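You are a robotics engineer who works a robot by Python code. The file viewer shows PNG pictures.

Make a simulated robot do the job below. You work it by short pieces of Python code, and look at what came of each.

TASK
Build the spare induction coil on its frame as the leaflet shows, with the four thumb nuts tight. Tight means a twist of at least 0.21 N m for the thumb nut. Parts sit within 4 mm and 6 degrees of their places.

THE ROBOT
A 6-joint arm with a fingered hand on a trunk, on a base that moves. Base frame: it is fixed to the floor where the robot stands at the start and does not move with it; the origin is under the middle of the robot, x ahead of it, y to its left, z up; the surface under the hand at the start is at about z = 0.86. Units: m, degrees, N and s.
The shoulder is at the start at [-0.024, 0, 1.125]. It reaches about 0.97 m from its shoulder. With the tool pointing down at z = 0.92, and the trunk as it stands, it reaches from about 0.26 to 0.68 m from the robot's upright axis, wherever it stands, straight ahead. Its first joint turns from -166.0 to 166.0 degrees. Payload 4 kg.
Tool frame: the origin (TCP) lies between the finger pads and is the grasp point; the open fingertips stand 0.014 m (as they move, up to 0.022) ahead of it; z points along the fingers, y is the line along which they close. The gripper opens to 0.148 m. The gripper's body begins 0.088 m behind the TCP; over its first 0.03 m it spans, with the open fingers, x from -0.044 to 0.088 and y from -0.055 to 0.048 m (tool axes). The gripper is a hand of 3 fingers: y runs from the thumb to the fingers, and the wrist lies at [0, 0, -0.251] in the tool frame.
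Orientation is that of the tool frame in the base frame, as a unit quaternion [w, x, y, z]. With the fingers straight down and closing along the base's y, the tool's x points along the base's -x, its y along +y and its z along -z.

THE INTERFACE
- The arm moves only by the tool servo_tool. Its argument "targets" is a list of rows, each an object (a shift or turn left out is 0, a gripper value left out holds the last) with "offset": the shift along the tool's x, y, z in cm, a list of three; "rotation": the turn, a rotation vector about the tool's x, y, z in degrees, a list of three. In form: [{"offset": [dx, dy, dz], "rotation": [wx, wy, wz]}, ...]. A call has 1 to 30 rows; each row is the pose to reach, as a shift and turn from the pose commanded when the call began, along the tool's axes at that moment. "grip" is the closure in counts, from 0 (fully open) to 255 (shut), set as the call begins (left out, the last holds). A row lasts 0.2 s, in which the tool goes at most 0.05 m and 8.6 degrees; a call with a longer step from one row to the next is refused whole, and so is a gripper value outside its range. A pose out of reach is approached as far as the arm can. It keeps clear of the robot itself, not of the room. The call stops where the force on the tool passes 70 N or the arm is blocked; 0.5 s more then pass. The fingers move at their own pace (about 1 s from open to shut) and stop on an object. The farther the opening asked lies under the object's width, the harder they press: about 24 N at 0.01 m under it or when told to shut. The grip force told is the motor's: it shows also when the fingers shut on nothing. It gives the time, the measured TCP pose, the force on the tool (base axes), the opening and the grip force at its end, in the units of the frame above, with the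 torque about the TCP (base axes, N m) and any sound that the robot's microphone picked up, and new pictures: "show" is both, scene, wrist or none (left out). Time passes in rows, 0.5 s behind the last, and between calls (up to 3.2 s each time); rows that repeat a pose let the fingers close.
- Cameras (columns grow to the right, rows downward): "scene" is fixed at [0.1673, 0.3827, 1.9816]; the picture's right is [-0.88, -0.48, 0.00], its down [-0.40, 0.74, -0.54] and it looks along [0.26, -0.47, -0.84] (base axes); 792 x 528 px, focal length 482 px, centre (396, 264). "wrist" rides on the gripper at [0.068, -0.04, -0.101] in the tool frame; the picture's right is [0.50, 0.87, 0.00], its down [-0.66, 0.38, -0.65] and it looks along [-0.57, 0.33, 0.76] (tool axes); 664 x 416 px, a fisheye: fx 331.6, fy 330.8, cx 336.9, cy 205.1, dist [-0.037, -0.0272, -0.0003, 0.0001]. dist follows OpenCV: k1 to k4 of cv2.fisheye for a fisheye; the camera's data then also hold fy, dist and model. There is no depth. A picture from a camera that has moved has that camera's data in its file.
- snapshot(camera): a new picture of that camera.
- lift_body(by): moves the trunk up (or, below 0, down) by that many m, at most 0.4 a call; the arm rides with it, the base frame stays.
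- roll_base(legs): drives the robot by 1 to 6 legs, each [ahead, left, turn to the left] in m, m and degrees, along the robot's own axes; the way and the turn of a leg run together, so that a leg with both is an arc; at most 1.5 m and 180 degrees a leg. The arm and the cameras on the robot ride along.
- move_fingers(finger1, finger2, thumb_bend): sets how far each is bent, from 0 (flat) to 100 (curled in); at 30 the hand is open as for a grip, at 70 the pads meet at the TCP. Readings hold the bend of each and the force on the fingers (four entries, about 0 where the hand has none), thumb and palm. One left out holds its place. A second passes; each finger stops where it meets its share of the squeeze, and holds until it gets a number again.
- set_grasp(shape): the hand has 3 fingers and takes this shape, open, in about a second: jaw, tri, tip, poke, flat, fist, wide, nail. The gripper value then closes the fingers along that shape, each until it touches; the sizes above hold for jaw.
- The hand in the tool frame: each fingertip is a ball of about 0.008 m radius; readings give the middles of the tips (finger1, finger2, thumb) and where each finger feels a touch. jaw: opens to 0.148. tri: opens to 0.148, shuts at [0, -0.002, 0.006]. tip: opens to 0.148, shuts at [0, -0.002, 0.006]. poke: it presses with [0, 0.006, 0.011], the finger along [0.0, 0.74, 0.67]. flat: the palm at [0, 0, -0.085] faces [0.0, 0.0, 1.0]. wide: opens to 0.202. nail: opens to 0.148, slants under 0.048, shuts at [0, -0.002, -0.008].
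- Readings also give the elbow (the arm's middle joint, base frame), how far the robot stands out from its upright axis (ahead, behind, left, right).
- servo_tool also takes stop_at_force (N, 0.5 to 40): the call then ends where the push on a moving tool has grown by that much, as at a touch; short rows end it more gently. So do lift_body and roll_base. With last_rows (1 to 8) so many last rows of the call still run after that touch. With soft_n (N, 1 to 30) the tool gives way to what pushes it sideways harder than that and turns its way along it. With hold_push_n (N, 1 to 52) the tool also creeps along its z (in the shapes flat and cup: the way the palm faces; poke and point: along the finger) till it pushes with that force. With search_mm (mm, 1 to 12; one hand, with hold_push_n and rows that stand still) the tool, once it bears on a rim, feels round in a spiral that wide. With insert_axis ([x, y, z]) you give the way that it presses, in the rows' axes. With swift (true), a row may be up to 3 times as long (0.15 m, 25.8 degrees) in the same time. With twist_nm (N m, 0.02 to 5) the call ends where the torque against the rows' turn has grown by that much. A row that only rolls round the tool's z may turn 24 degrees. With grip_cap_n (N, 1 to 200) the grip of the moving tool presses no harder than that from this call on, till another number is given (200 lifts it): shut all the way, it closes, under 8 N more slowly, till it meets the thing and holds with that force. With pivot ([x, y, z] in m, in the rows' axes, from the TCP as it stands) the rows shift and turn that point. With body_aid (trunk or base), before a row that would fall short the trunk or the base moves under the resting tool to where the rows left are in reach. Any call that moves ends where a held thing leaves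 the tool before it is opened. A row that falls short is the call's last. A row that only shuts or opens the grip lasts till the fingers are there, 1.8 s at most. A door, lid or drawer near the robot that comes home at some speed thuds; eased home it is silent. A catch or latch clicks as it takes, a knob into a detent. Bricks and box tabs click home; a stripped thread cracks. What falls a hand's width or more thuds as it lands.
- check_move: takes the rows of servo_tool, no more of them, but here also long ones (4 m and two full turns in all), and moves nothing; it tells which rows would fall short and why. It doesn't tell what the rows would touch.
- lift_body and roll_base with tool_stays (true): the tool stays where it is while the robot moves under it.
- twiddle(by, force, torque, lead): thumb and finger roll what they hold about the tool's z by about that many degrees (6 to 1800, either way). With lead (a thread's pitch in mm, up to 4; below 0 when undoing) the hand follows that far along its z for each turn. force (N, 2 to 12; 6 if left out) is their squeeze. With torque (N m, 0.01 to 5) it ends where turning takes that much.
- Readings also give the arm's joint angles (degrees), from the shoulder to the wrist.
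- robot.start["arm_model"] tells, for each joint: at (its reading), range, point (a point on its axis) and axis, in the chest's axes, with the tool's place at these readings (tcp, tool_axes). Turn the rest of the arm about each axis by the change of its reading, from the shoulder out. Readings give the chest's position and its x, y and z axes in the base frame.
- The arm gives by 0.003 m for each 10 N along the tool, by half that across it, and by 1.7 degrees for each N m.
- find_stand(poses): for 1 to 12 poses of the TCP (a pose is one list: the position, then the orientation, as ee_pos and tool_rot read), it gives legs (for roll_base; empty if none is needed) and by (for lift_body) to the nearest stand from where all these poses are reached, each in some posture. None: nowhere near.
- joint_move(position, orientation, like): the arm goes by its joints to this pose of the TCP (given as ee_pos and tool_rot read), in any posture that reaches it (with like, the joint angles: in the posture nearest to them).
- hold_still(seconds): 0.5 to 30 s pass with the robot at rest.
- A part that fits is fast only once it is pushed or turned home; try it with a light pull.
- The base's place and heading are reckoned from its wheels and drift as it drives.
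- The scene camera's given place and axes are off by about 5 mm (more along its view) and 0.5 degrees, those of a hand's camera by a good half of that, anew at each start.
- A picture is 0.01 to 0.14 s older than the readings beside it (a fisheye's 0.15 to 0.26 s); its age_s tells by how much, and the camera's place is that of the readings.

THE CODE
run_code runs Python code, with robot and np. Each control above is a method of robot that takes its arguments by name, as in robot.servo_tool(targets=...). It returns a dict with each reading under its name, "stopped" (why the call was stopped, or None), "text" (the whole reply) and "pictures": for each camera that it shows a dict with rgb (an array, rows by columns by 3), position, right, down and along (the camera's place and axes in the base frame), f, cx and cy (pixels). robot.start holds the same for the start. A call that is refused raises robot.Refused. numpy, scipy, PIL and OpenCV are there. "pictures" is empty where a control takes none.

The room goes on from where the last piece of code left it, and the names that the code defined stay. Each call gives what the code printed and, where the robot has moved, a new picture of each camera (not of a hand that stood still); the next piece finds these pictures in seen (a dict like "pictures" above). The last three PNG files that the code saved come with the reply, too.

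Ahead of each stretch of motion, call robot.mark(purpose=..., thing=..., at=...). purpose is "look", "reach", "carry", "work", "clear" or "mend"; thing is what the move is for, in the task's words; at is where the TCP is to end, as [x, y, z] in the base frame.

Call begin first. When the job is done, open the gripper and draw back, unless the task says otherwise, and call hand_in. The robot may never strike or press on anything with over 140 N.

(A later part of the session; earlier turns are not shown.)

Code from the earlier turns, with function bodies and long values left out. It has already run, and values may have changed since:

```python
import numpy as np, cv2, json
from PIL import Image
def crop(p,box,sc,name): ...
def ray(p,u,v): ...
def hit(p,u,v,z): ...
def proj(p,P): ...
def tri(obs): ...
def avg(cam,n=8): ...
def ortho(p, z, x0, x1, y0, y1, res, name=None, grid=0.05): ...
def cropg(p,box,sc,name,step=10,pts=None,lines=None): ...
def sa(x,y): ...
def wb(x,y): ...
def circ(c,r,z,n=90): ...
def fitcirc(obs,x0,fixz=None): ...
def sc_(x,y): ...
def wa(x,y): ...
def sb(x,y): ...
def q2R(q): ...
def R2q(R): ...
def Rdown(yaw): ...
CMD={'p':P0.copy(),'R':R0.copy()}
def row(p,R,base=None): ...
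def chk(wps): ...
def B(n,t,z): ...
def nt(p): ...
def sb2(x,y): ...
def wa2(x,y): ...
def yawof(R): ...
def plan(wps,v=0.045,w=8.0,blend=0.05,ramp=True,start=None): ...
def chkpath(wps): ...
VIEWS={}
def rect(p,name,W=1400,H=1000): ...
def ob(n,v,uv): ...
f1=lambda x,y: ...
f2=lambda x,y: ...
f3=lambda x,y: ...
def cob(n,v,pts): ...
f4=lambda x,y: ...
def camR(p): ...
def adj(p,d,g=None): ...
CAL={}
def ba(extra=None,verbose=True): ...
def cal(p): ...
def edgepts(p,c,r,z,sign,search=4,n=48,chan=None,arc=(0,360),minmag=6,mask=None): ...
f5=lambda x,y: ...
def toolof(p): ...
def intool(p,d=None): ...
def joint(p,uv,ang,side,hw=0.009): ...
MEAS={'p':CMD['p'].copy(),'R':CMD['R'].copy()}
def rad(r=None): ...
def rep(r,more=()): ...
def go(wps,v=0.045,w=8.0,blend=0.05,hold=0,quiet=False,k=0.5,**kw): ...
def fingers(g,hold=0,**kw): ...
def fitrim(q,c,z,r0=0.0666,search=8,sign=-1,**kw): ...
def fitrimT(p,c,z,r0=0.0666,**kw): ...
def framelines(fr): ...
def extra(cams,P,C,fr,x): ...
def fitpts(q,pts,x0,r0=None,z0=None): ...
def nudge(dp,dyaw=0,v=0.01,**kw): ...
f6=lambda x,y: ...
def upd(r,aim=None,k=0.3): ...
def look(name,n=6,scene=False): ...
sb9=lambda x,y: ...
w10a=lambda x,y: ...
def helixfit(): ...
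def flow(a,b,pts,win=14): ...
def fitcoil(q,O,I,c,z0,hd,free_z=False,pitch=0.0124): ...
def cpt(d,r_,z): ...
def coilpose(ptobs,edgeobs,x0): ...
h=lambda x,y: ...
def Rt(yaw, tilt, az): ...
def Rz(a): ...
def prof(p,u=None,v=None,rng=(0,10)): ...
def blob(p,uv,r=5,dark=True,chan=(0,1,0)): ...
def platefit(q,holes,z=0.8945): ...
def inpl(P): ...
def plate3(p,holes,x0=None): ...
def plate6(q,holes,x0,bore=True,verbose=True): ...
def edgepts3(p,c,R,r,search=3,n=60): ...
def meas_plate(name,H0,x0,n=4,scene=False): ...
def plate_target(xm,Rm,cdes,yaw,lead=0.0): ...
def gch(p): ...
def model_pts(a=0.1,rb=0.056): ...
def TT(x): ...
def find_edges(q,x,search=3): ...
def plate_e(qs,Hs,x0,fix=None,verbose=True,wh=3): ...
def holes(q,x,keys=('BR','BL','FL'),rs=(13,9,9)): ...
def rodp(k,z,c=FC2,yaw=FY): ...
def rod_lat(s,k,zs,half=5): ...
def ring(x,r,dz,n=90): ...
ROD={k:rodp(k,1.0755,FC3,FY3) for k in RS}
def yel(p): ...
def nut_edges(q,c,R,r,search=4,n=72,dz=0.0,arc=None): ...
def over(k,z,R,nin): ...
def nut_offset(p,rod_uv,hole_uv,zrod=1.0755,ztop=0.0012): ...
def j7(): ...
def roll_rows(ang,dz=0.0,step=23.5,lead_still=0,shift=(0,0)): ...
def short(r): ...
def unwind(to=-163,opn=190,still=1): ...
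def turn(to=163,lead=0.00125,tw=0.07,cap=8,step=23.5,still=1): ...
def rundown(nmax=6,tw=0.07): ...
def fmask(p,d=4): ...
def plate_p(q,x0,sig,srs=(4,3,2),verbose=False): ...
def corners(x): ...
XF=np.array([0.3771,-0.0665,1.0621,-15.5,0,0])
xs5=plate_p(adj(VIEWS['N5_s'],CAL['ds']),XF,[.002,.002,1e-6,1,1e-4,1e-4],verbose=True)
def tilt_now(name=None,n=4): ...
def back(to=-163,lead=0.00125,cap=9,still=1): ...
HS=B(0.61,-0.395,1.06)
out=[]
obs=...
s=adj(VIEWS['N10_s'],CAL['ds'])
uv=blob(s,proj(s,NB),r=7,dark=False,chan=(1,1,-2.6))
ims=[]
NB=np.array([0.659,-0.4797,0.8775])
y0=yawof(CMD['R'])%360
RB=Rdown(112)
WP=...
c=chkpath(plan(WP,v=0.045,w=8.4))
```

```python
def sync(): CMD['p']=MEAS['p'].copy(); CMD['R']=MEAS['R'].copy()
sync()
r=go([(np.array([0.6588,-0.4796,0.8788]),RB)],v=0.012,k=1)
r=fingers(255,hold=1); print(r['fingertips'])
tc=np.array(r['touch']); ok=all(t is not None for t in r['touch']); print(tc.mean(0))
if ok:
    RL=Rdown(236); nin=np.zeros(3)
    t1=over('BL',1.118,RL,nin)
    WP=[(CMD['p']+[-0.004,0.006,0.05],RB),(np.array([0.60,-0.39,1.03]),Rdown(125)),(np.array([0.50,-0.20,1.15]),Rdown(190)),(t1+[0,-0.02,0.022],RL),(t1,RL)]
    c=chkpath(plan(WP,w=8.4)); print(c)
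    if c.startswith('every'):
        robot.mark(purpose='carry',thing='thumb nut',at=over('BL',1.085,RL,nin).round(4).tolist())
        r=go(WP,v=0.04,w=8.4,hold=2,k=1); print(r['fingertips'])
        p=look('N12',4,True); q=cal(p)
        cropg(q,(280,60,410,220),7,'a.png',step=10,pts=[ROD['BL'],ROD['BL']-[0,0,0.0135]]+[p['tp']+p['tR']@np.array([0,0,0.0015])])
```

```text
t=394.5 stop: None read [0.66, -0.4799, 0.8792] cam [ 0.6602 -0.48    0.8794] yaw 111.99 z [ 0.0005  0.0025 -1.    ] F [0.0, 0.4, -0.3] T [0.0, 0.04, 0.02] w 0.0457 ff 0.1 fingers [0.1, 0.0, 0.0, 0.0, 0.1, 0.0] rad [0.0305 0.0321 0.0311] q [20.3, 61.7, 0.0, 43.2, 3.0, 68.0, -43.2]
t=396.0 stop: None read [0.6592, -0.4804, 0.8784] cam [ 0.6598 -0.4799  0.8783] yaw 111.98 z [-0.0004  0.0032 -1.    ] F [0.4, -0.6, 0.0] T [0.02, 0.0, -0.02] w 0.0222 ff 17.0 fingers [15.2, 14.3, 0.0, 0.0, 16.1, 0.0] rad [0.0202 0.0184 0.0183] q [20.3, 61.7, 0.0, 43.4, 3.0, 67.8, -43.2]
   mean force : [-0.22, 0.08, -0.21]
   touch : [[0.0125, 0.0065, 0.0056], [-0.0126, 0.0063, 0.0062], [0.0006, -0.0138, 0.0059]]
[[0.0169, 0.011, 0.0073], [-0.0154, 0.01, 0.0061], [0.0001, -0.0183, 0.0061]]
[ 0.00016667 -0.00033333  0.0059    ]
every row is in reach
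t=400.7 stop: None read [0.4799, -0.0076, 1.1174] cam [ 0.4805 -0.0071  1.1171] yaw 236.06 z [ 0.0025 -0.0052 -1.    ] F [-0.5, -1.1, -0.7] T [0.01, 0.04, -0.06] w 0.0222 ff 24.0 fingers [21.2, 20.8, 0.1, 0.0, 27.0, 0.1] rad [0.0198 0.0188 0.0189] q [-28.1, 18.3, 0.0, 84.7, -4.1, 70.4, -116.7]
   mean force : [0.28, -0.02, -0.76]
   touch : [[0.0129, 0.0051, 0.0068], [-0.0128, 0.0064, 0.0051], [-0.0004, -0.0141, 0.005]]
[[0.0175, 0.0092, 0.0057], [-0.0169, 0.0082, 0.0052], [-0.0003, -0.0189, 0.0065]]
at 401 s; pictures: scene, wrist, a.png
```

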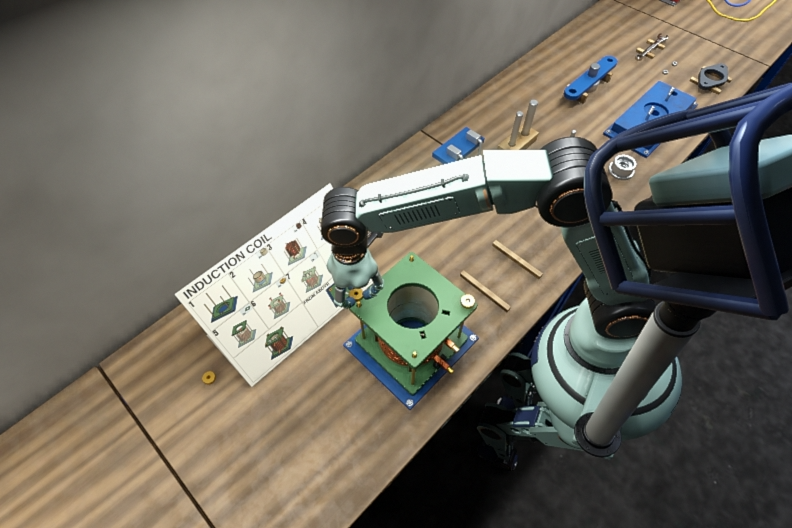

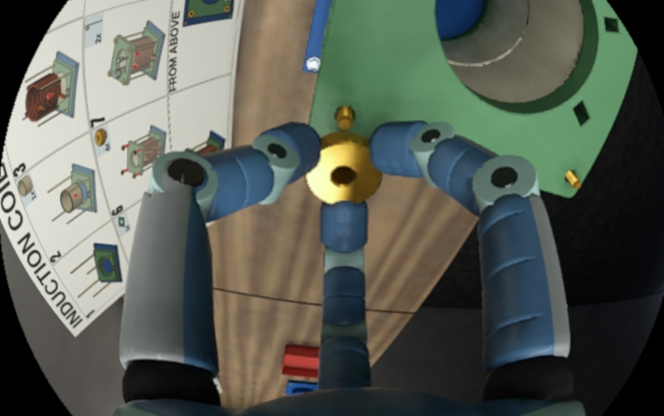

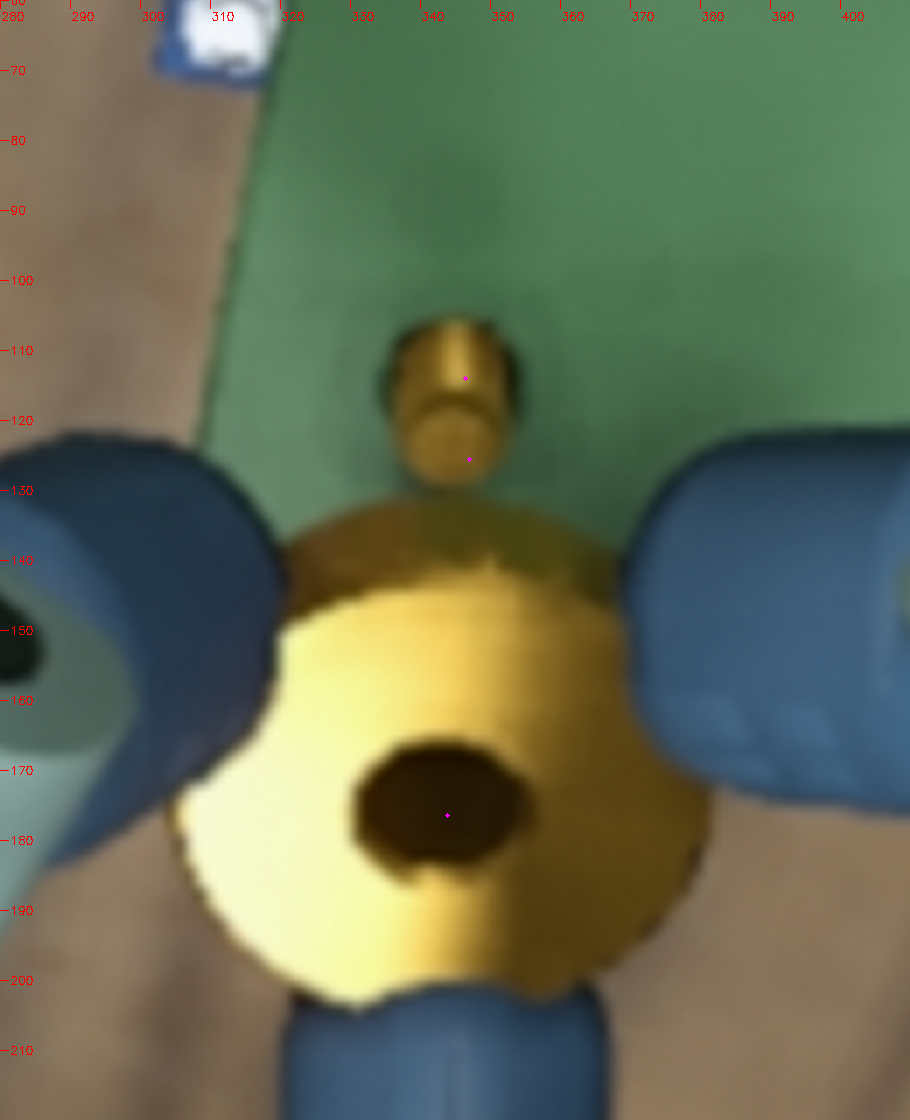

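```python
a,b,d=nut_offset(p,(344.3,123.7),(343,175.5)); print(np.round(a,4),np.round(b,4),np.round(d,4))
x12=plate_p(q,XF,[.001,.001,.003,1,2,2],srs=(6,4,2.5),verbose=True); print(x12,corners(x12))
t2=np.r_[CMD['p'][:2]+d,CMD['p'][2]]
r=go([(np.r_[t2[:2],1.102],CMD['R']),(np.r_[t2[:2],1.082],CMD['R'])],v=0.004,k=0,stop_at_force=3,blend=0.004)
p=look('N13',3); q=cal(p)
cropg(q,(280,100,410,220),7,'a.png',step=10,pts=[p['tp']+p['tR']@np.array([0,0,0.0015])])
cropg(cal(VIEWS['N12']),(10,0,240,200),7,'b.png',step=0); im=Image.open('b.png').rotate(-90,expand=True); im.save('b.png')
```

```text
[ 0.4795 -0.0097  1.0755] [ 0.4807 -0.0078  1.1159] [-0.0012 -0.002 ]
{'F': (20, -0.05), 'B': (3, -0.08), 'L': (5, 0.31), 'O': (37, -0.05)}
[  0.3779  -0.0661   1.0615 -15.5886   0.8631   0.4506] {'FR': 1.0626, 'FL': 1.0632, 'BL': 1.0604, 'BR': 1.0598}
t=403.3 stop: stopped in row 10: the force on the tool changed by as much as was asked; the commanded pose now lies on the row's line, as far along as the tool got read [0.4788, -0.0093, 1.0858] cam [ 0.4788 -0.0097  1.0853] yaw 236.03 z [ 0.0029 -0.0055 -1.    ] F [-0.2, 0.4, 0.5] T [-0.04, -0.05, -0.04] w 0.0228 ff 23.9 fingers [21.2, 20.5, 0.1, 0.0, 28.0, 0.0] rad [0.0187 0.0188 0.0189] q [-27.9, 19.2, 0.0, 88.6, -4.3, 65.5, -116.6]
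   touch : [[0.0133, 0.0061, 0.0052], [-0.013, 0.0052, 0.0051], [-0.0002, -0.0156, 0.0062]]
   stopped in row 10 : the force on the tool changed by as much as was asked; the commanded pose now lies on the row's line, as far along as the tool got
at 403 s; pictures: scene, wrist, a.png, b.png
```

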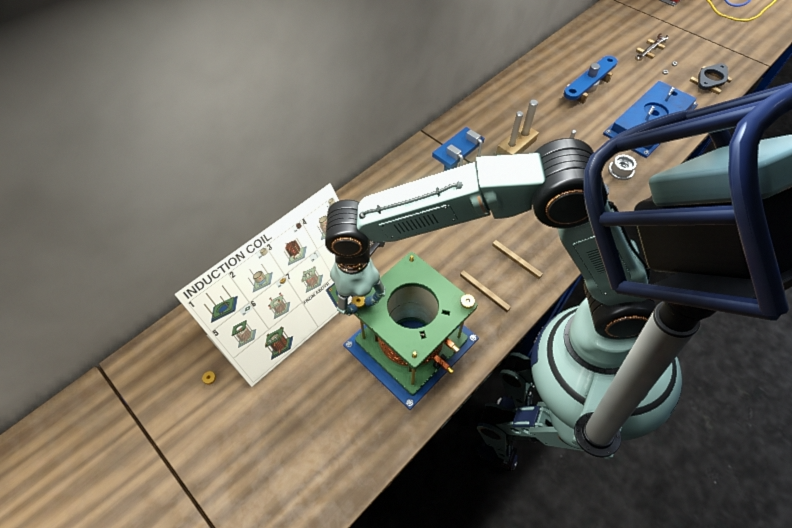

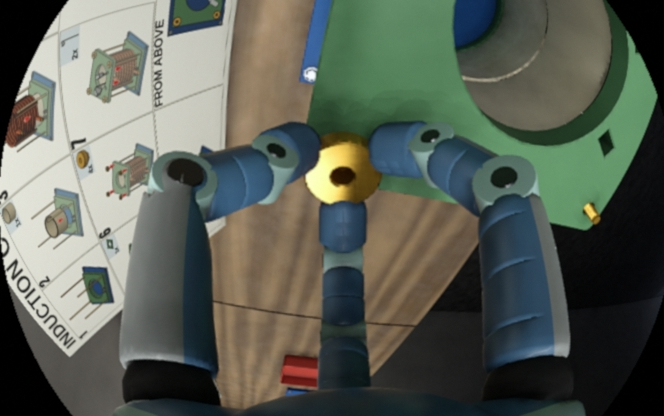

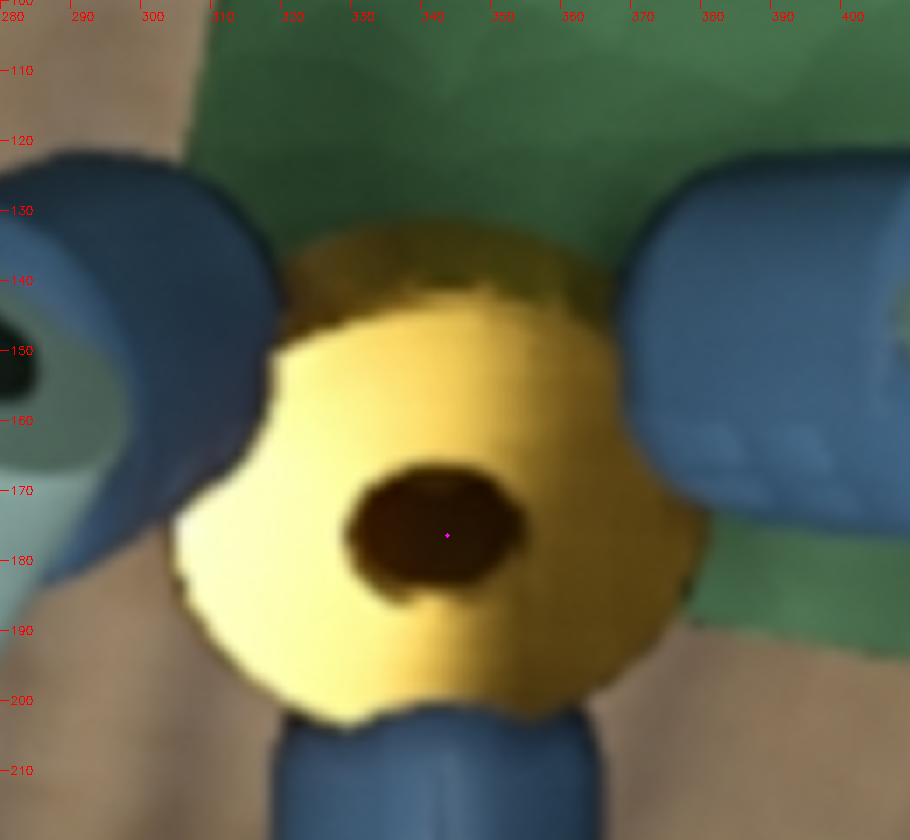

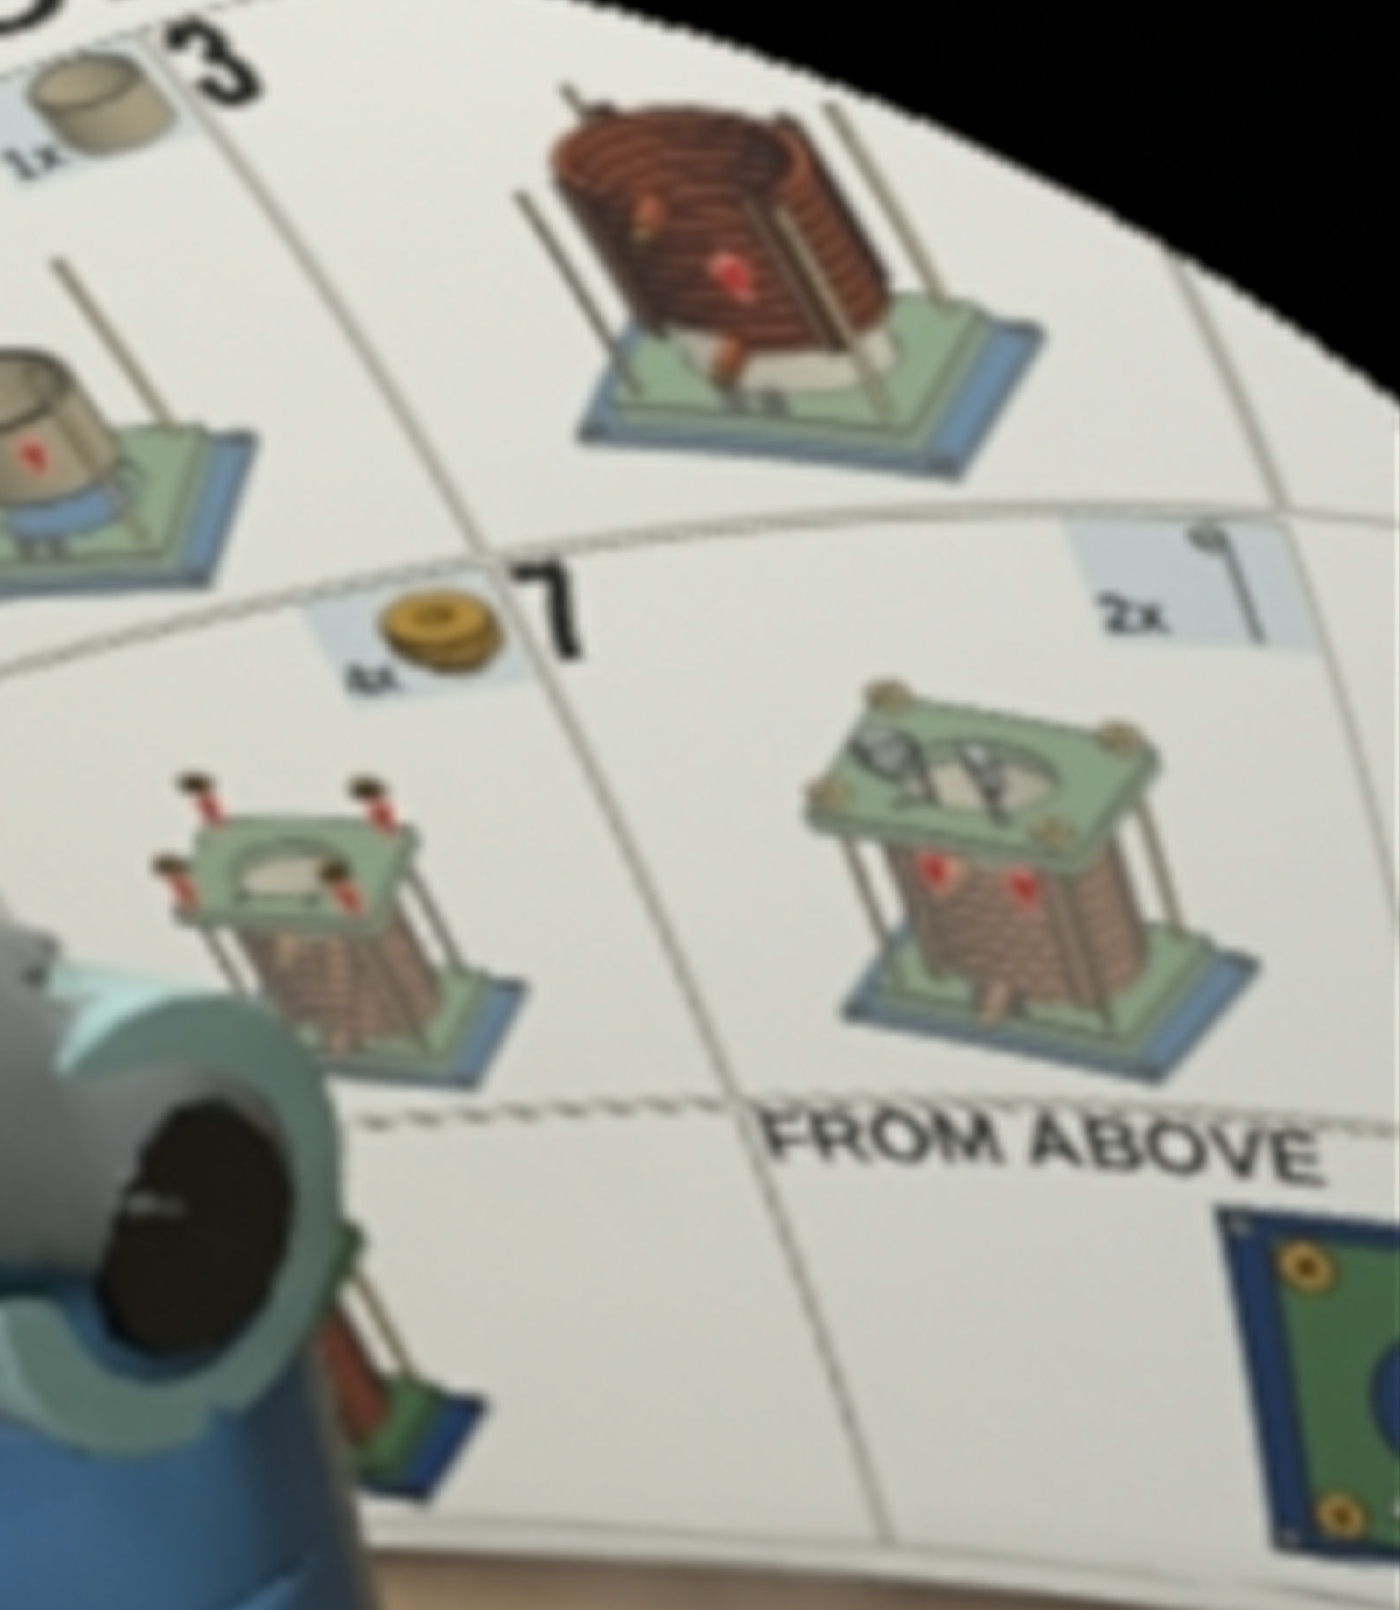

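```python
robot.mark(purpose='work',thing='thumb nut',at=[0.479,-0.0095,1.080])
r=turn(still=0)
if not r['stopped']: r=rundown(3)
p=look('N14',3,True); q=cal(p)
cropg(q,(280,100,410,220),7,'a.png',step=10,pts=[p['tp']+p['tR']@np.array([0,0,0.0015])])
```

```text
t=406.3  [ 0.4792 -0.0101  1.0842] J7 163.1 F [1.7, -1.7, 3.4] T [-0.02, -0.02, 0.04] fing [ 8.5  6.5 11.8] touch z [0.0069, 0.006, 0.0061]  []
t=410.7  [ 0.4784 -0.009   1.0848] J7 -163.1 F [0.5, 0.4, -0.6] T [-0.01, 0.01, -0.02] fing [0.1 0.1 0. ] touch z []  []
t=414.6  [ 0.4777 -0.0089  1.0823] J7 163.3 F [-1.6, -2.5, -0.1] T [-0.05, -0.02, 0.02] fing [6.7 7.5 7.6] touch z [0.0049, 0.0059, 0.0064]  []
t=418.7  [ 0.4772 -0.0088  1.0824] J7 -163.4 F [-0.6, -0.7, -0.6] T [-0.01, -0.01, 0.01] fing [0.  0.  0.1] touch z []  []
t=422.6  [ 0.4781 -0.01    1.0821] J7 163.3 F [-1.5, -1.9, 0.8] T [0.0, -0.01, 0.06] fing [7.  7.1 6.7] touch z [0.005, 0.0059, 0.0064]  []
t=426.6  [ 0.4782 -0.0092  1.0811] J7 -163.1 F [-0.4, -0.1, 0.2] T [0.03, 0.0, 0.01] fing [0. 0. 0.] touch z []  []
t=430.5  [ 0.479  -0.0094  1.0807] J7 162.8 F [-0.9, -0.9, 0.3] T [0.04, -0.03, 0.03] fing [4.9 7.5 8.4] touch z [0.0056, 0.0059, 0.0055]  []
at 431 s; pictures: scene, wrist, a.png
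```

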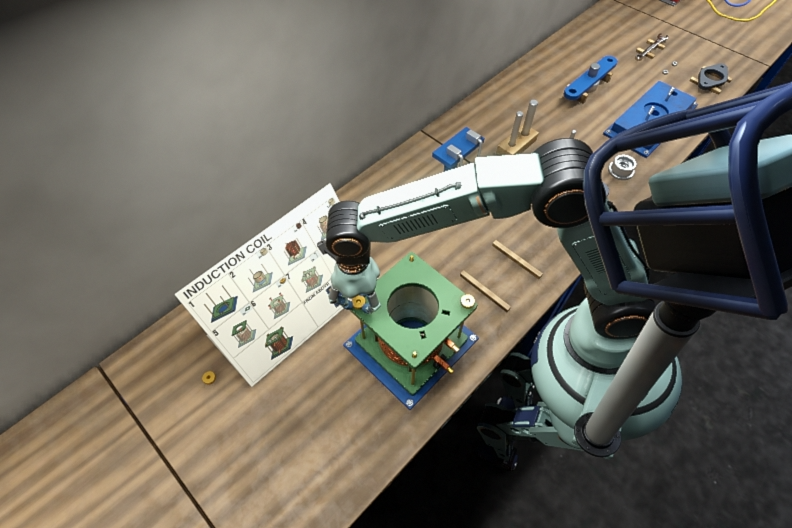

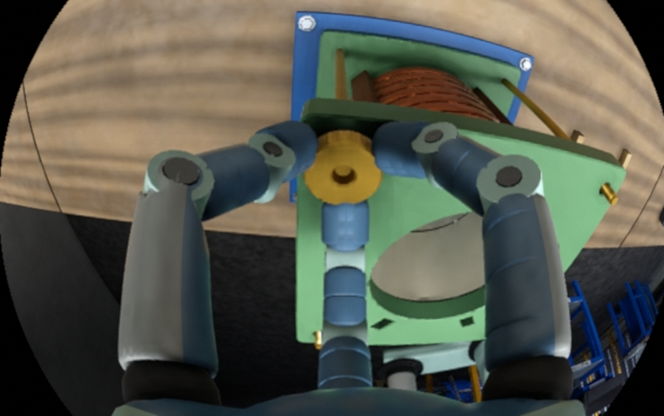

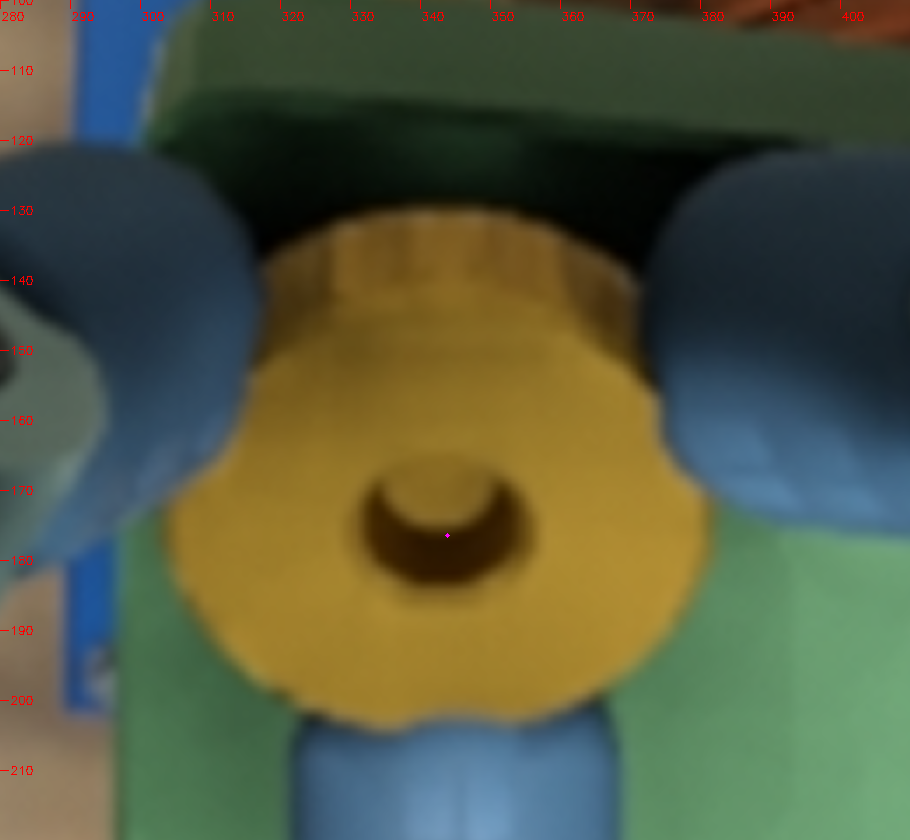

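```python
def angs_rows(angs,lead=0.00125,still=0,tail=0):
    rows=[{'offset':[0,0,0],'rotation':[0,0,0]}]*still+[{'offset':[0,0,100*lead*a/360],'rotation':[0,0,float(a)]} for a in angs]
    return rows+[rows[-1]]*tail
r=unwind()
angs=list(np.cumsum([20]*6+[8]*22))
r=upd(robot.servo_tool(targets=angs_rows(angs,still=1),grip=255,grip_cap_n=16,twist_nm=0.12)); short(r); print(r['text'][-400:])
```

```text
t=434.6  [ 0.4781 -0.0093  1.0808] J7 -163.1 F [0.0, 0.0, 0.0] T [0.0, 0.0, 0.0] fing [0.1 0.  0.2] touch z []  []
t=441.2  [ 0.4788 -0.0108  1.0793] J7 133.3 F [1.5, -3.8, 0.2] T [-0.03, -0.03, 0.05] fing [14.2 13.8 15.5] touch z [0.0052, 0.0047, 0.0066]  []
: [-27.7, 19.4, 0.0, 89.4, -4.3, 64.5, 133.3]
elbow: [0.1904, -0.1664, 1.444]
joints allow a turn about the tool's z of: [40.0, -300.0]
trunk travel left (down, up): [-0.275, 0.042]
robot x, y, heading: [0.0261, -0.2401, -0.1]
stands out: [0.553, 0.278, 0.357, 0.26]
chest position: [-0.0257, -0.2425, 1.1302]
chest axes: [[0.9912, 0.0006, -0.1325], [-0.0006, 1.0, 0.0004], [0.1325, -0.0003, 0.9912]]
at 441 s; pictures: scene, wrist
```

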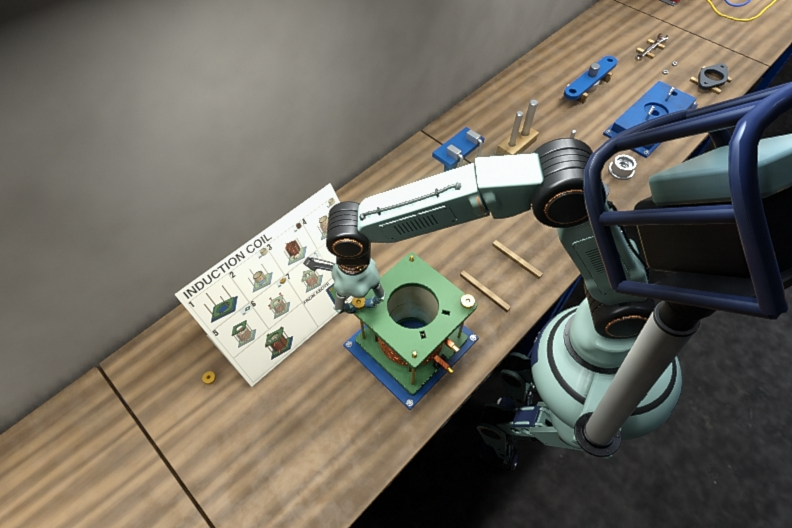

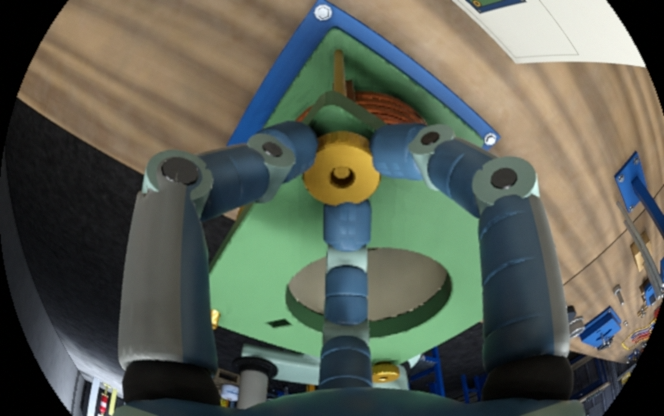

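```python
p=look('N15',4,True); q=cal(p)
a=cropg(q,(300,130,390,210),9,None,step=10); b=cropg(VIEWS['N10'],(300,130,390,210),9,None,step=10)
Image.fromarray(np.hstack([a,b])).save('a.png')
for nm in ('N11_s','N13_s','N14_s','N15_s'):
    if nm in VIEWS:
        x=plate_p(adj(VIEWS[nm],CAL['ds']),xs5,[.002,.002,.00001,.5,5,5]); print(nm,x,corners(x))
x=plate_p(q,XF,[.001,.001,.003,1,2,2],srs=(6,4,2.5),verbose=True); print(x,corners(x))
```

```text
N11_s [  0.3783  -0.0645   1.0621 -15.4856   0.1219  -0.0498] {'FR': 1.0624, 'FL': 1.0621, 'BL': 1.0618, 'BR': 1.0621}
N14_s [  0.3783  -0.0643   1.0621 -15.3746   0.5789  -0.0328] {'FR': 1.0632, 'FL': 1.0626, 'BL': 1.061, 'BR': 1.0616}
N15_s [  0.3782  -0.0643   1.0621 -15.4064   0.6697  -0.0469] {'FR': 1.0633, 'FL': 1.0627, 'BL': 1.0609, 'BR': 1.0615}
{'L': (9, -0.17), 'R': (7, -1.02), 'F': (8, -0.79), 'B': (1, -0.16), 'O': (57, -0.15)}
[  0.3754  -0.0606   1.0632 -18.4877   0.0935  -0.074 ] {'FR': 1.0634, 'FL': 1.0632, 'BL': 1.063, 'BR': 1.0632}
at 441 s; pictures: a.png
```

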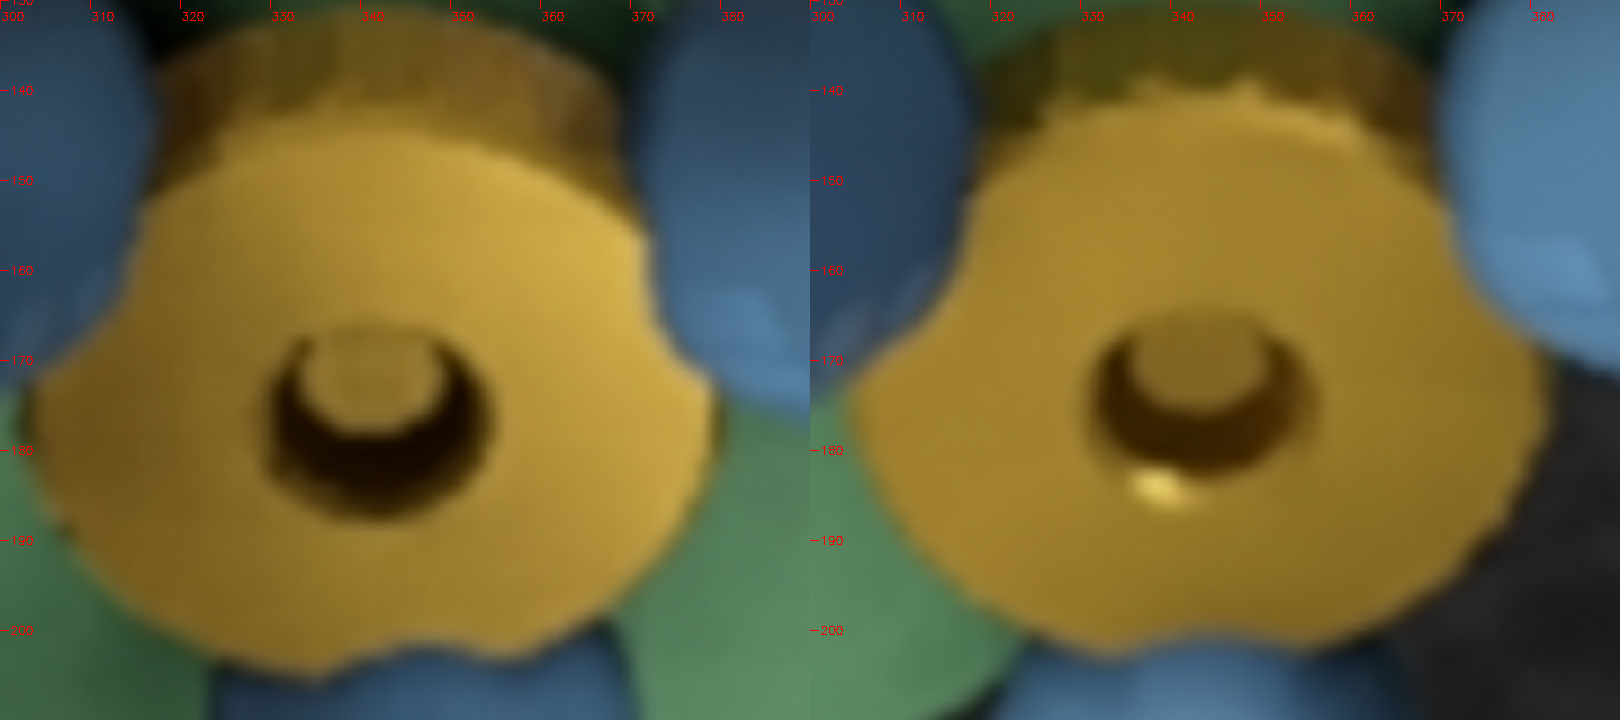

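```python
r=upd(robot.servo_tool(targets=angs_rows(np.cumsum([6]*6),tail=2),twist_nm=0.12)); short(r)
if not r['stopped'] and r['torque'][2]<0.15:
    r=unwind(to=-60)
    r=upd(robot.servo_tool(targets=angs_rows(np.cumsum([7]*28),still=1),grip=255,grip_cap_n=16,twist_nm=0.12)); short(r)
```

```text
t=442.8  [ 0.477  -0.0091  1.079 ] J7 169.6 F [-0.5, -2.6, -0.3] T [-0.01, -0.02, 0.13] fing [12.5 13.9 15.8] touch z [0.0045, 0.005, 0.0052]  []
t=446.1  [ 0.4788 -0.0096  1.0798] J7 -60.7 F [-0.2, 0.7, -0.2] T [0.04, 0.02, 0.02] fing [0.1 0.  0. ] touch z []  []
t=448.6 stopped in row 5: the torque grew by the amount asked; the commanded p [ 0.4795 -0.0088  1.0785] J7 -38.3 F [1.3, 1.2, 1.0] T [0.0, 0.01, 0.08] fing [13.2 13.2 14.8] touch z [0.0049, 0.005, 0.0049]  []
at 449 s; pictures: scene, wrist
```

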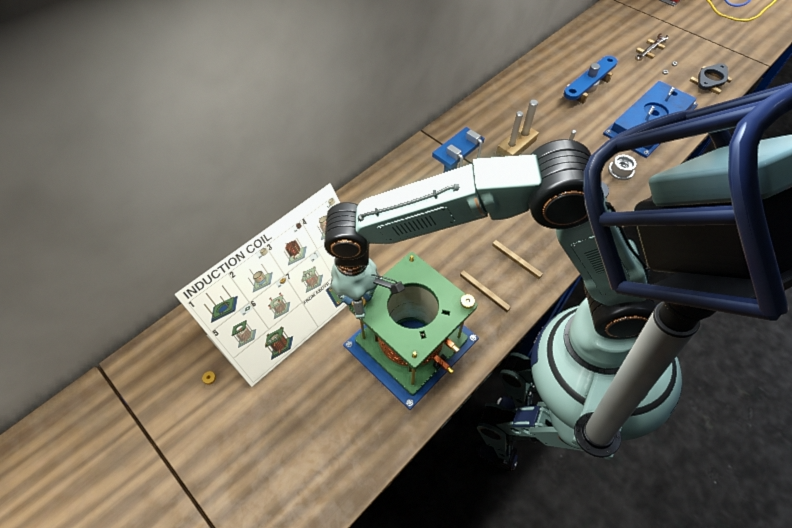

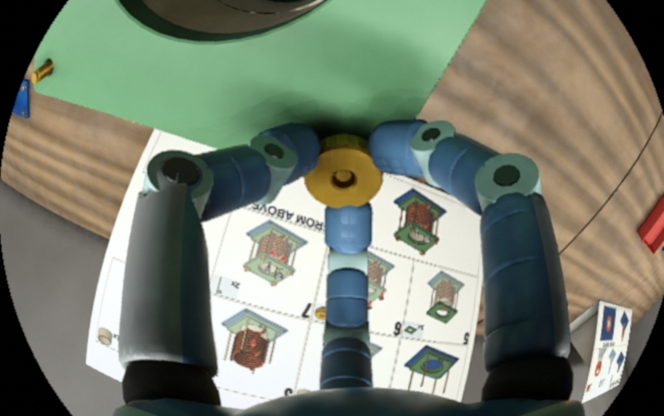

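```python
r=upd(robot.servo_tool(targets=angs_rows(np.cumsum([4]*10),tail=1),grip=255,grip_cap_n=200,twist_nm=0.24)); short(r)
p=look('N16',3,True); q=cal(p)
```

```text
t=451.7  [ 0.4788 -0.0087  1.0786] J7 0.9 F [2.7, 0.6, 0.0] T [0.01, -0.01, 0.26] fing [18.7 22.5 23.4] touch z [0.005, 0.0058, 0.0058]  []
at 452 s; pictures: scene, wrist
```

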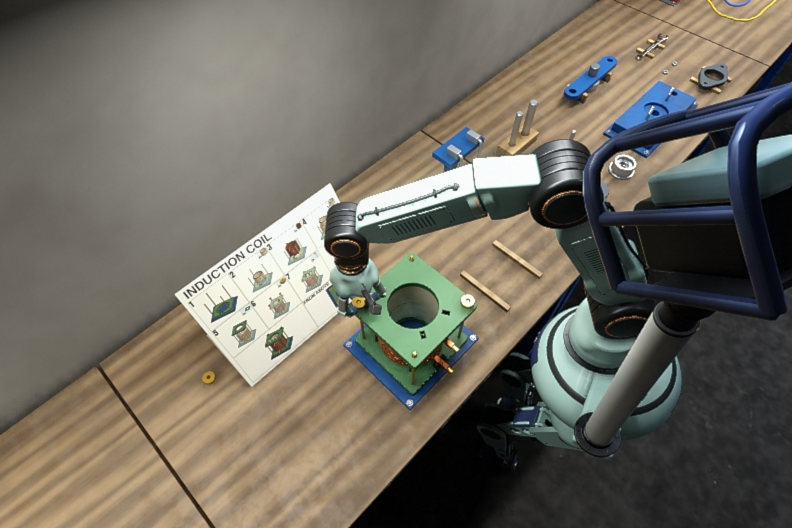

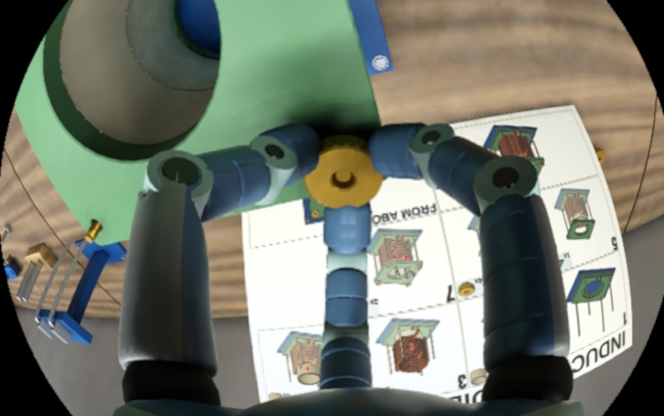

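```python
NC=np.array([0.81,-0.191,0.872]); cand=[]
for k,v in VIEWS.items():
    if k.endswith('_s') or 'tR' not in v: continue
    qq=cal(v); u=proj(qq,NC)
    if 15<u[0]<649 and 15<u[1]<401:
        g=qq['rgb'][int(u[1])-8:int(u[1])+9,int(u[0])-8:int(u[0])+9].astype(float); sc=((g[...,0]+g[...,1])/2-1.8*g[...,2]); 
        if (sc>25).sum()>15: cand.append((k,np.round(u,1),int((sc>25).sum()),round(float(np.linalg.norm(qq['position']-NC)),2)))
print(cand)
ims=[cropg(cal(VIEWS[k]),(u[0]-40,u[1]-40,u[0]+40,u[1]+40),5,None,step=20,pts=[NC])[:399,:399] for k,u,_,_ in cand][:12]
while len(ims)%4: ims.append(np.zeros_like(ims[0]))
Image.fromarray(np.vstack([np.hstack(ims[i:i+4]) for i in range(0,len(ims),4)])).save('a.png')
```

```text
[('w0', array([253.7, 272.8]), 67, 0.92), ('w2', array([163.9, 198.3]), 182, 0.57), ('w4', array([520.3, 223.6]), 260, 0.39), ('w6', array([580.3, 235. ]), 243, 0.4), ('w7', array([585.4, 252.4]), 101, 0.39), ('W56', array([346.1, 330.6]), 92, 0.72), ('N4', array([239.1, 316.7]), 56, 0.68), ('N5', array([238.9, 317.1]), 49, 0.68)]
at 452 s; pictures: a.png
```

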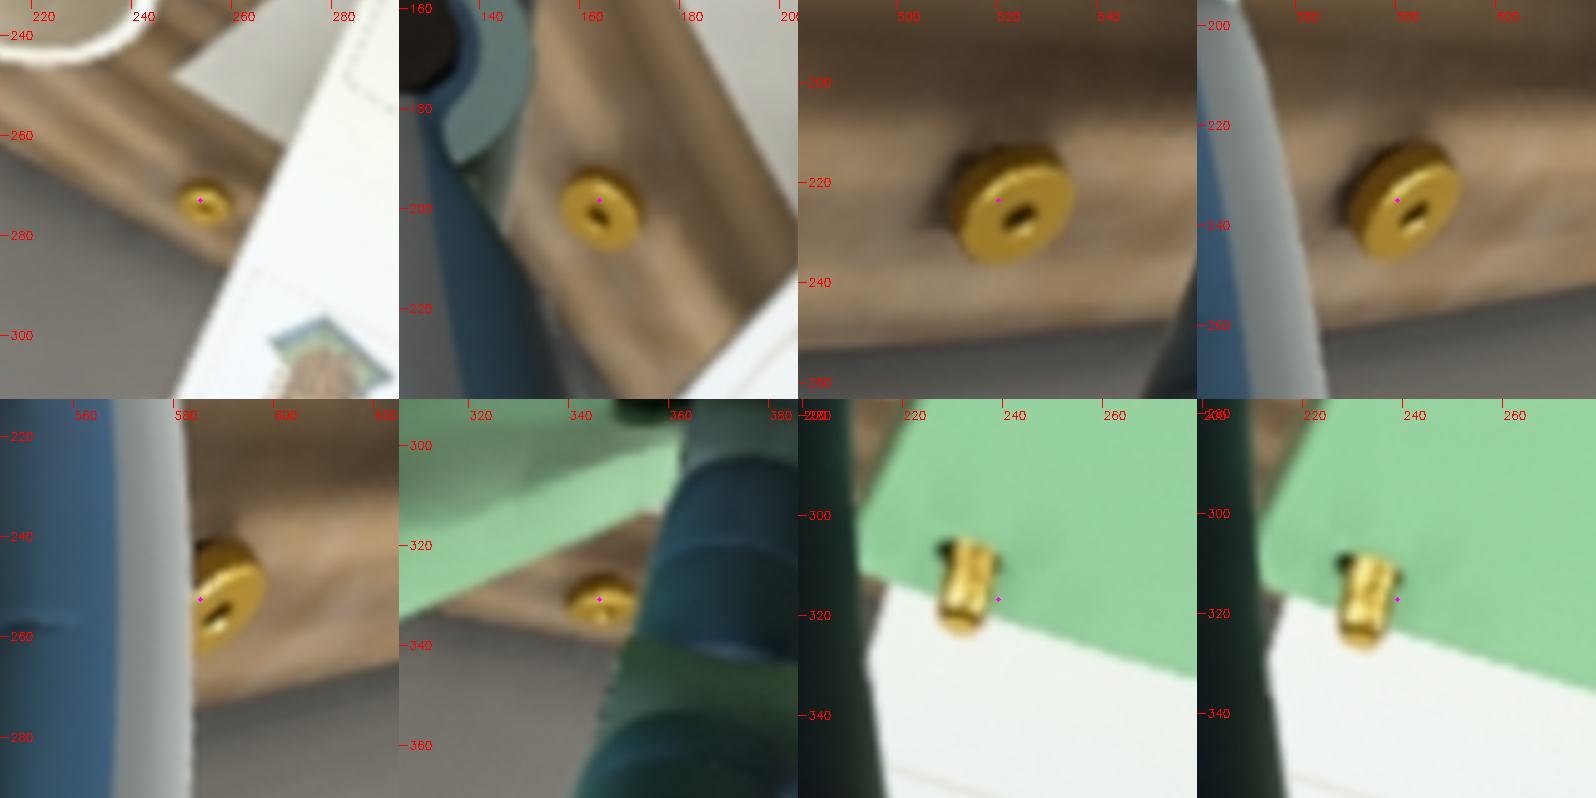

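```python
oc=[('w0',(254.8,274.5)),('w2',(163.9,202)),('w4',(524.5,227)),('w6',(583.6,238.2)),('w7',(589,256)),('W56',(347,332.3))]
print(tri([(cal(VIEWS[k]),*uv) for k,uv in oc]))
for k,uv in oc: P=hit(cal(VIEWS[k]),*uv,0.8775); print(k,np.round(P,4),np.round(nt(P),4),np.round(VIEWS[k]['tp'],3))
ims=[cropg(VIEWS[k],(0,0,664,416),1.3,None,step=50)[:540,:863] for k in ('w2','w3','w4','w6')]
Image.fromarray(np.vstack([np.hstack(ims[:2]),np.hstack(ims[2:])])).save('a.png')
print(robot.start['arm_model'])
```

```text
(array([ 0.8125143 , -0.18703253,  0.8757478 ]), [array([-0.2,  0.3]), array([-0.1, -0.1]), array([-0.3, -0.4]), array([-0.1, -0.3]), array([-0.4, -0.7]), array([0.6, 0.4])])
w0 [ 0.8085 -0.1874  0.8775] [0.8288 0.0427 0.8775] [ 0.147 -0.312  1.303]
w2 [ 0.8107 -0.1874  0.8775] [0.8309 0.0433 0.8775] [ 0.441 -0.269  1.151]
w4 [ 0.8111 -0.1875  0.8775] [0.8314 0.0433 0.8775] [ 0.604 -0.343  1.002]
w6 [ 0.8106 -0.1886  0.8775] [0.8311 0.0422 0.8775] [ 0.599 -0.414  0.965]
w7 [ 0.8113 -0.1878  0.8775] [0.8316 0.0431 0.8775] [ 0.598 -0.407  0.943]
W56 [ 0.8068 -0.1903  0.8775] [0.828  0.0395 0.8775] [ 0.264 -0.37   1.079]
{'at': [70.49, -6.96, 0.0, 91.49, 7.18, 92.89, -159.97], 'range': [[-164.0, 164.0], [-84.0, 118.0], [0.0, 0.0], [2.0, 147.0], [-164.0, 164.0], [-115.0, 115.0], [-172.0, 172.0]], 'point': [[0.03, 0.0, -0.1675], [0.03, 0.0, 0.0], [0.0255, 0.0128, 0.1115], [0.0275, 0.0072, 0.3762], [0.063, -0.0932, 0.4246], [0.1411, -0.3137, 0.447], [0.1504, -0.3137, 0.3777]], 'axis': [[0.0, 0.0, -1.0], [0.9426, 0.3339, 0.0], [0.0, 0.0, 0.0], [0.9426, 0.3339, 0.0], [0.3324, -0.9383, 0.0953], [0.9312, 0.3425, 0.1244], [0.1325, 0.0, -0.9912]], 'slides': [False, False, False, False, False, False, False], 'tcp': [0.1743, -0.3137, 0.1986], 'tool_axes': [[-0.9912, -0.0001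, -0.1325], [-0.0001, 1.0, -0.0001], [0.1325, 0.0, -0.9912]]}
at 452 s; pictures: a.png
```

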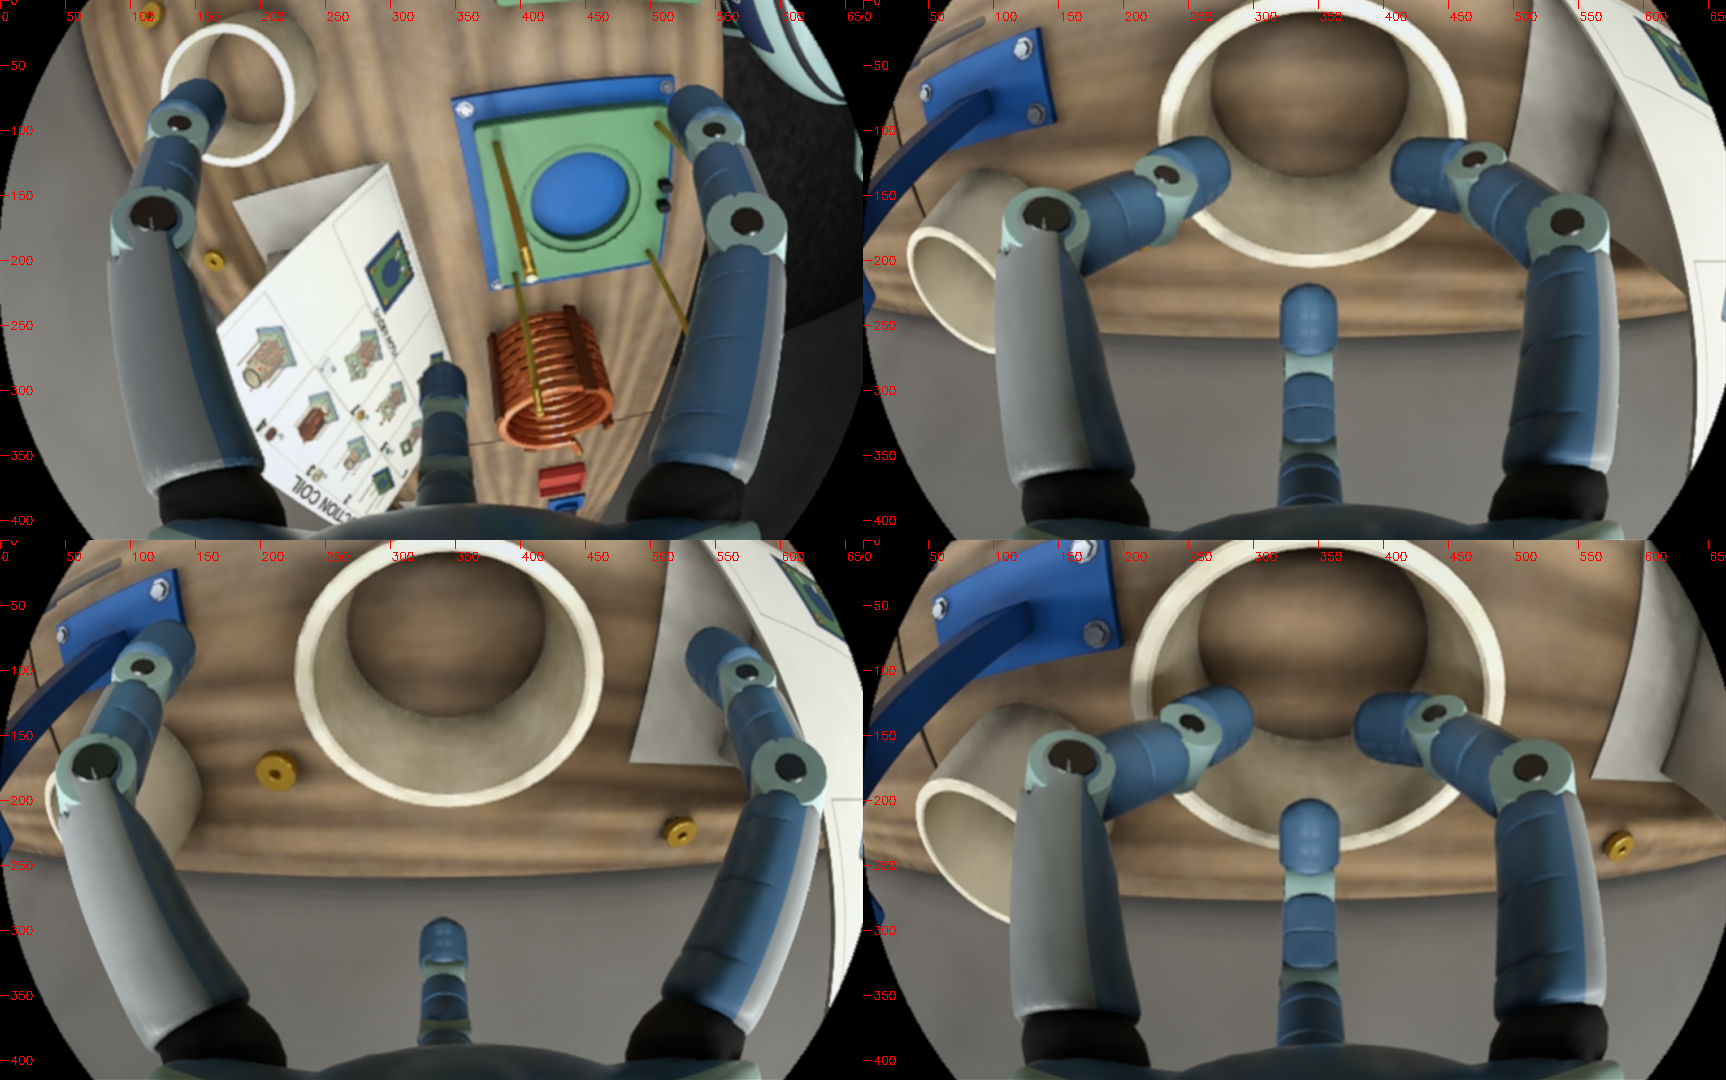

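```python
def hn(k,uv,z): return np.round(nt(hit(cal(VIEWS[k]),*uv,z)),3)
for k,uv in [('w4',(300,259.5)),('w4',(480,253)),('w6',(300,277)),('w6',(560,258)),('w6',(630,243))]: print('back edge',hn(k,uv,0.861))
for k,uv in [('w4',(484.5,171)),('w6',(561,183)),('w2',(179,154)),('w2',(297,125)),('w6',(615,178)),('w2',(203,196))]: print('foot',k,hn(k,uv,0.863))
a=cropg(cal(VIEWS['w6']),(540,0,664,260),4,None,step=20); b=cropg(cal(VIEWS['w3']),(480,0,664,260),4,None,step=20)
Image.fromarray(np.hstack([a,b])).save('a.png')
# leaflet's top right corner
s=adj(VIEWS['N10_s'],CAL['ds']); P,res=tri([(s,331,182.5),(cal(VIEWS['w2']),166,251.5)]); print('corner',np.round(nt(P),3),res)
print(np.round(nt(hit(s,378.5,278,0.862)),3))
cropg(VIEWS['N11_s'],(350,80,520,220),7,'b.png',step=20)
```

```text
back edge [ 0.894 -0.209  0.861]
back edge [0.891 0.009 0.861]
back edge [ 0.894 -0.274  0.861]
back edge [0.884 0.043 0.861]
back edge [0.874 0.21  0.861]
foot w4 [ 0.768 -0.024  0.863]
foot w6 [ 0.766 -0.024  0.863]
foot w2 [ 0.765 -0.027  0.863]
foot w2 [ 0.576 -0.027  0.863]
foot w6 [0.756 0.064 0.863]
foot w2 [0.762 0.058 0.863]
corner [ 0.713 -0.035  1.088] [array([ 5.5, 11.8]), array([-25.7,  14.1])]
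[ 0.574 -0.031  0.862]
at 452 s; pictures: a.png, b.png
```

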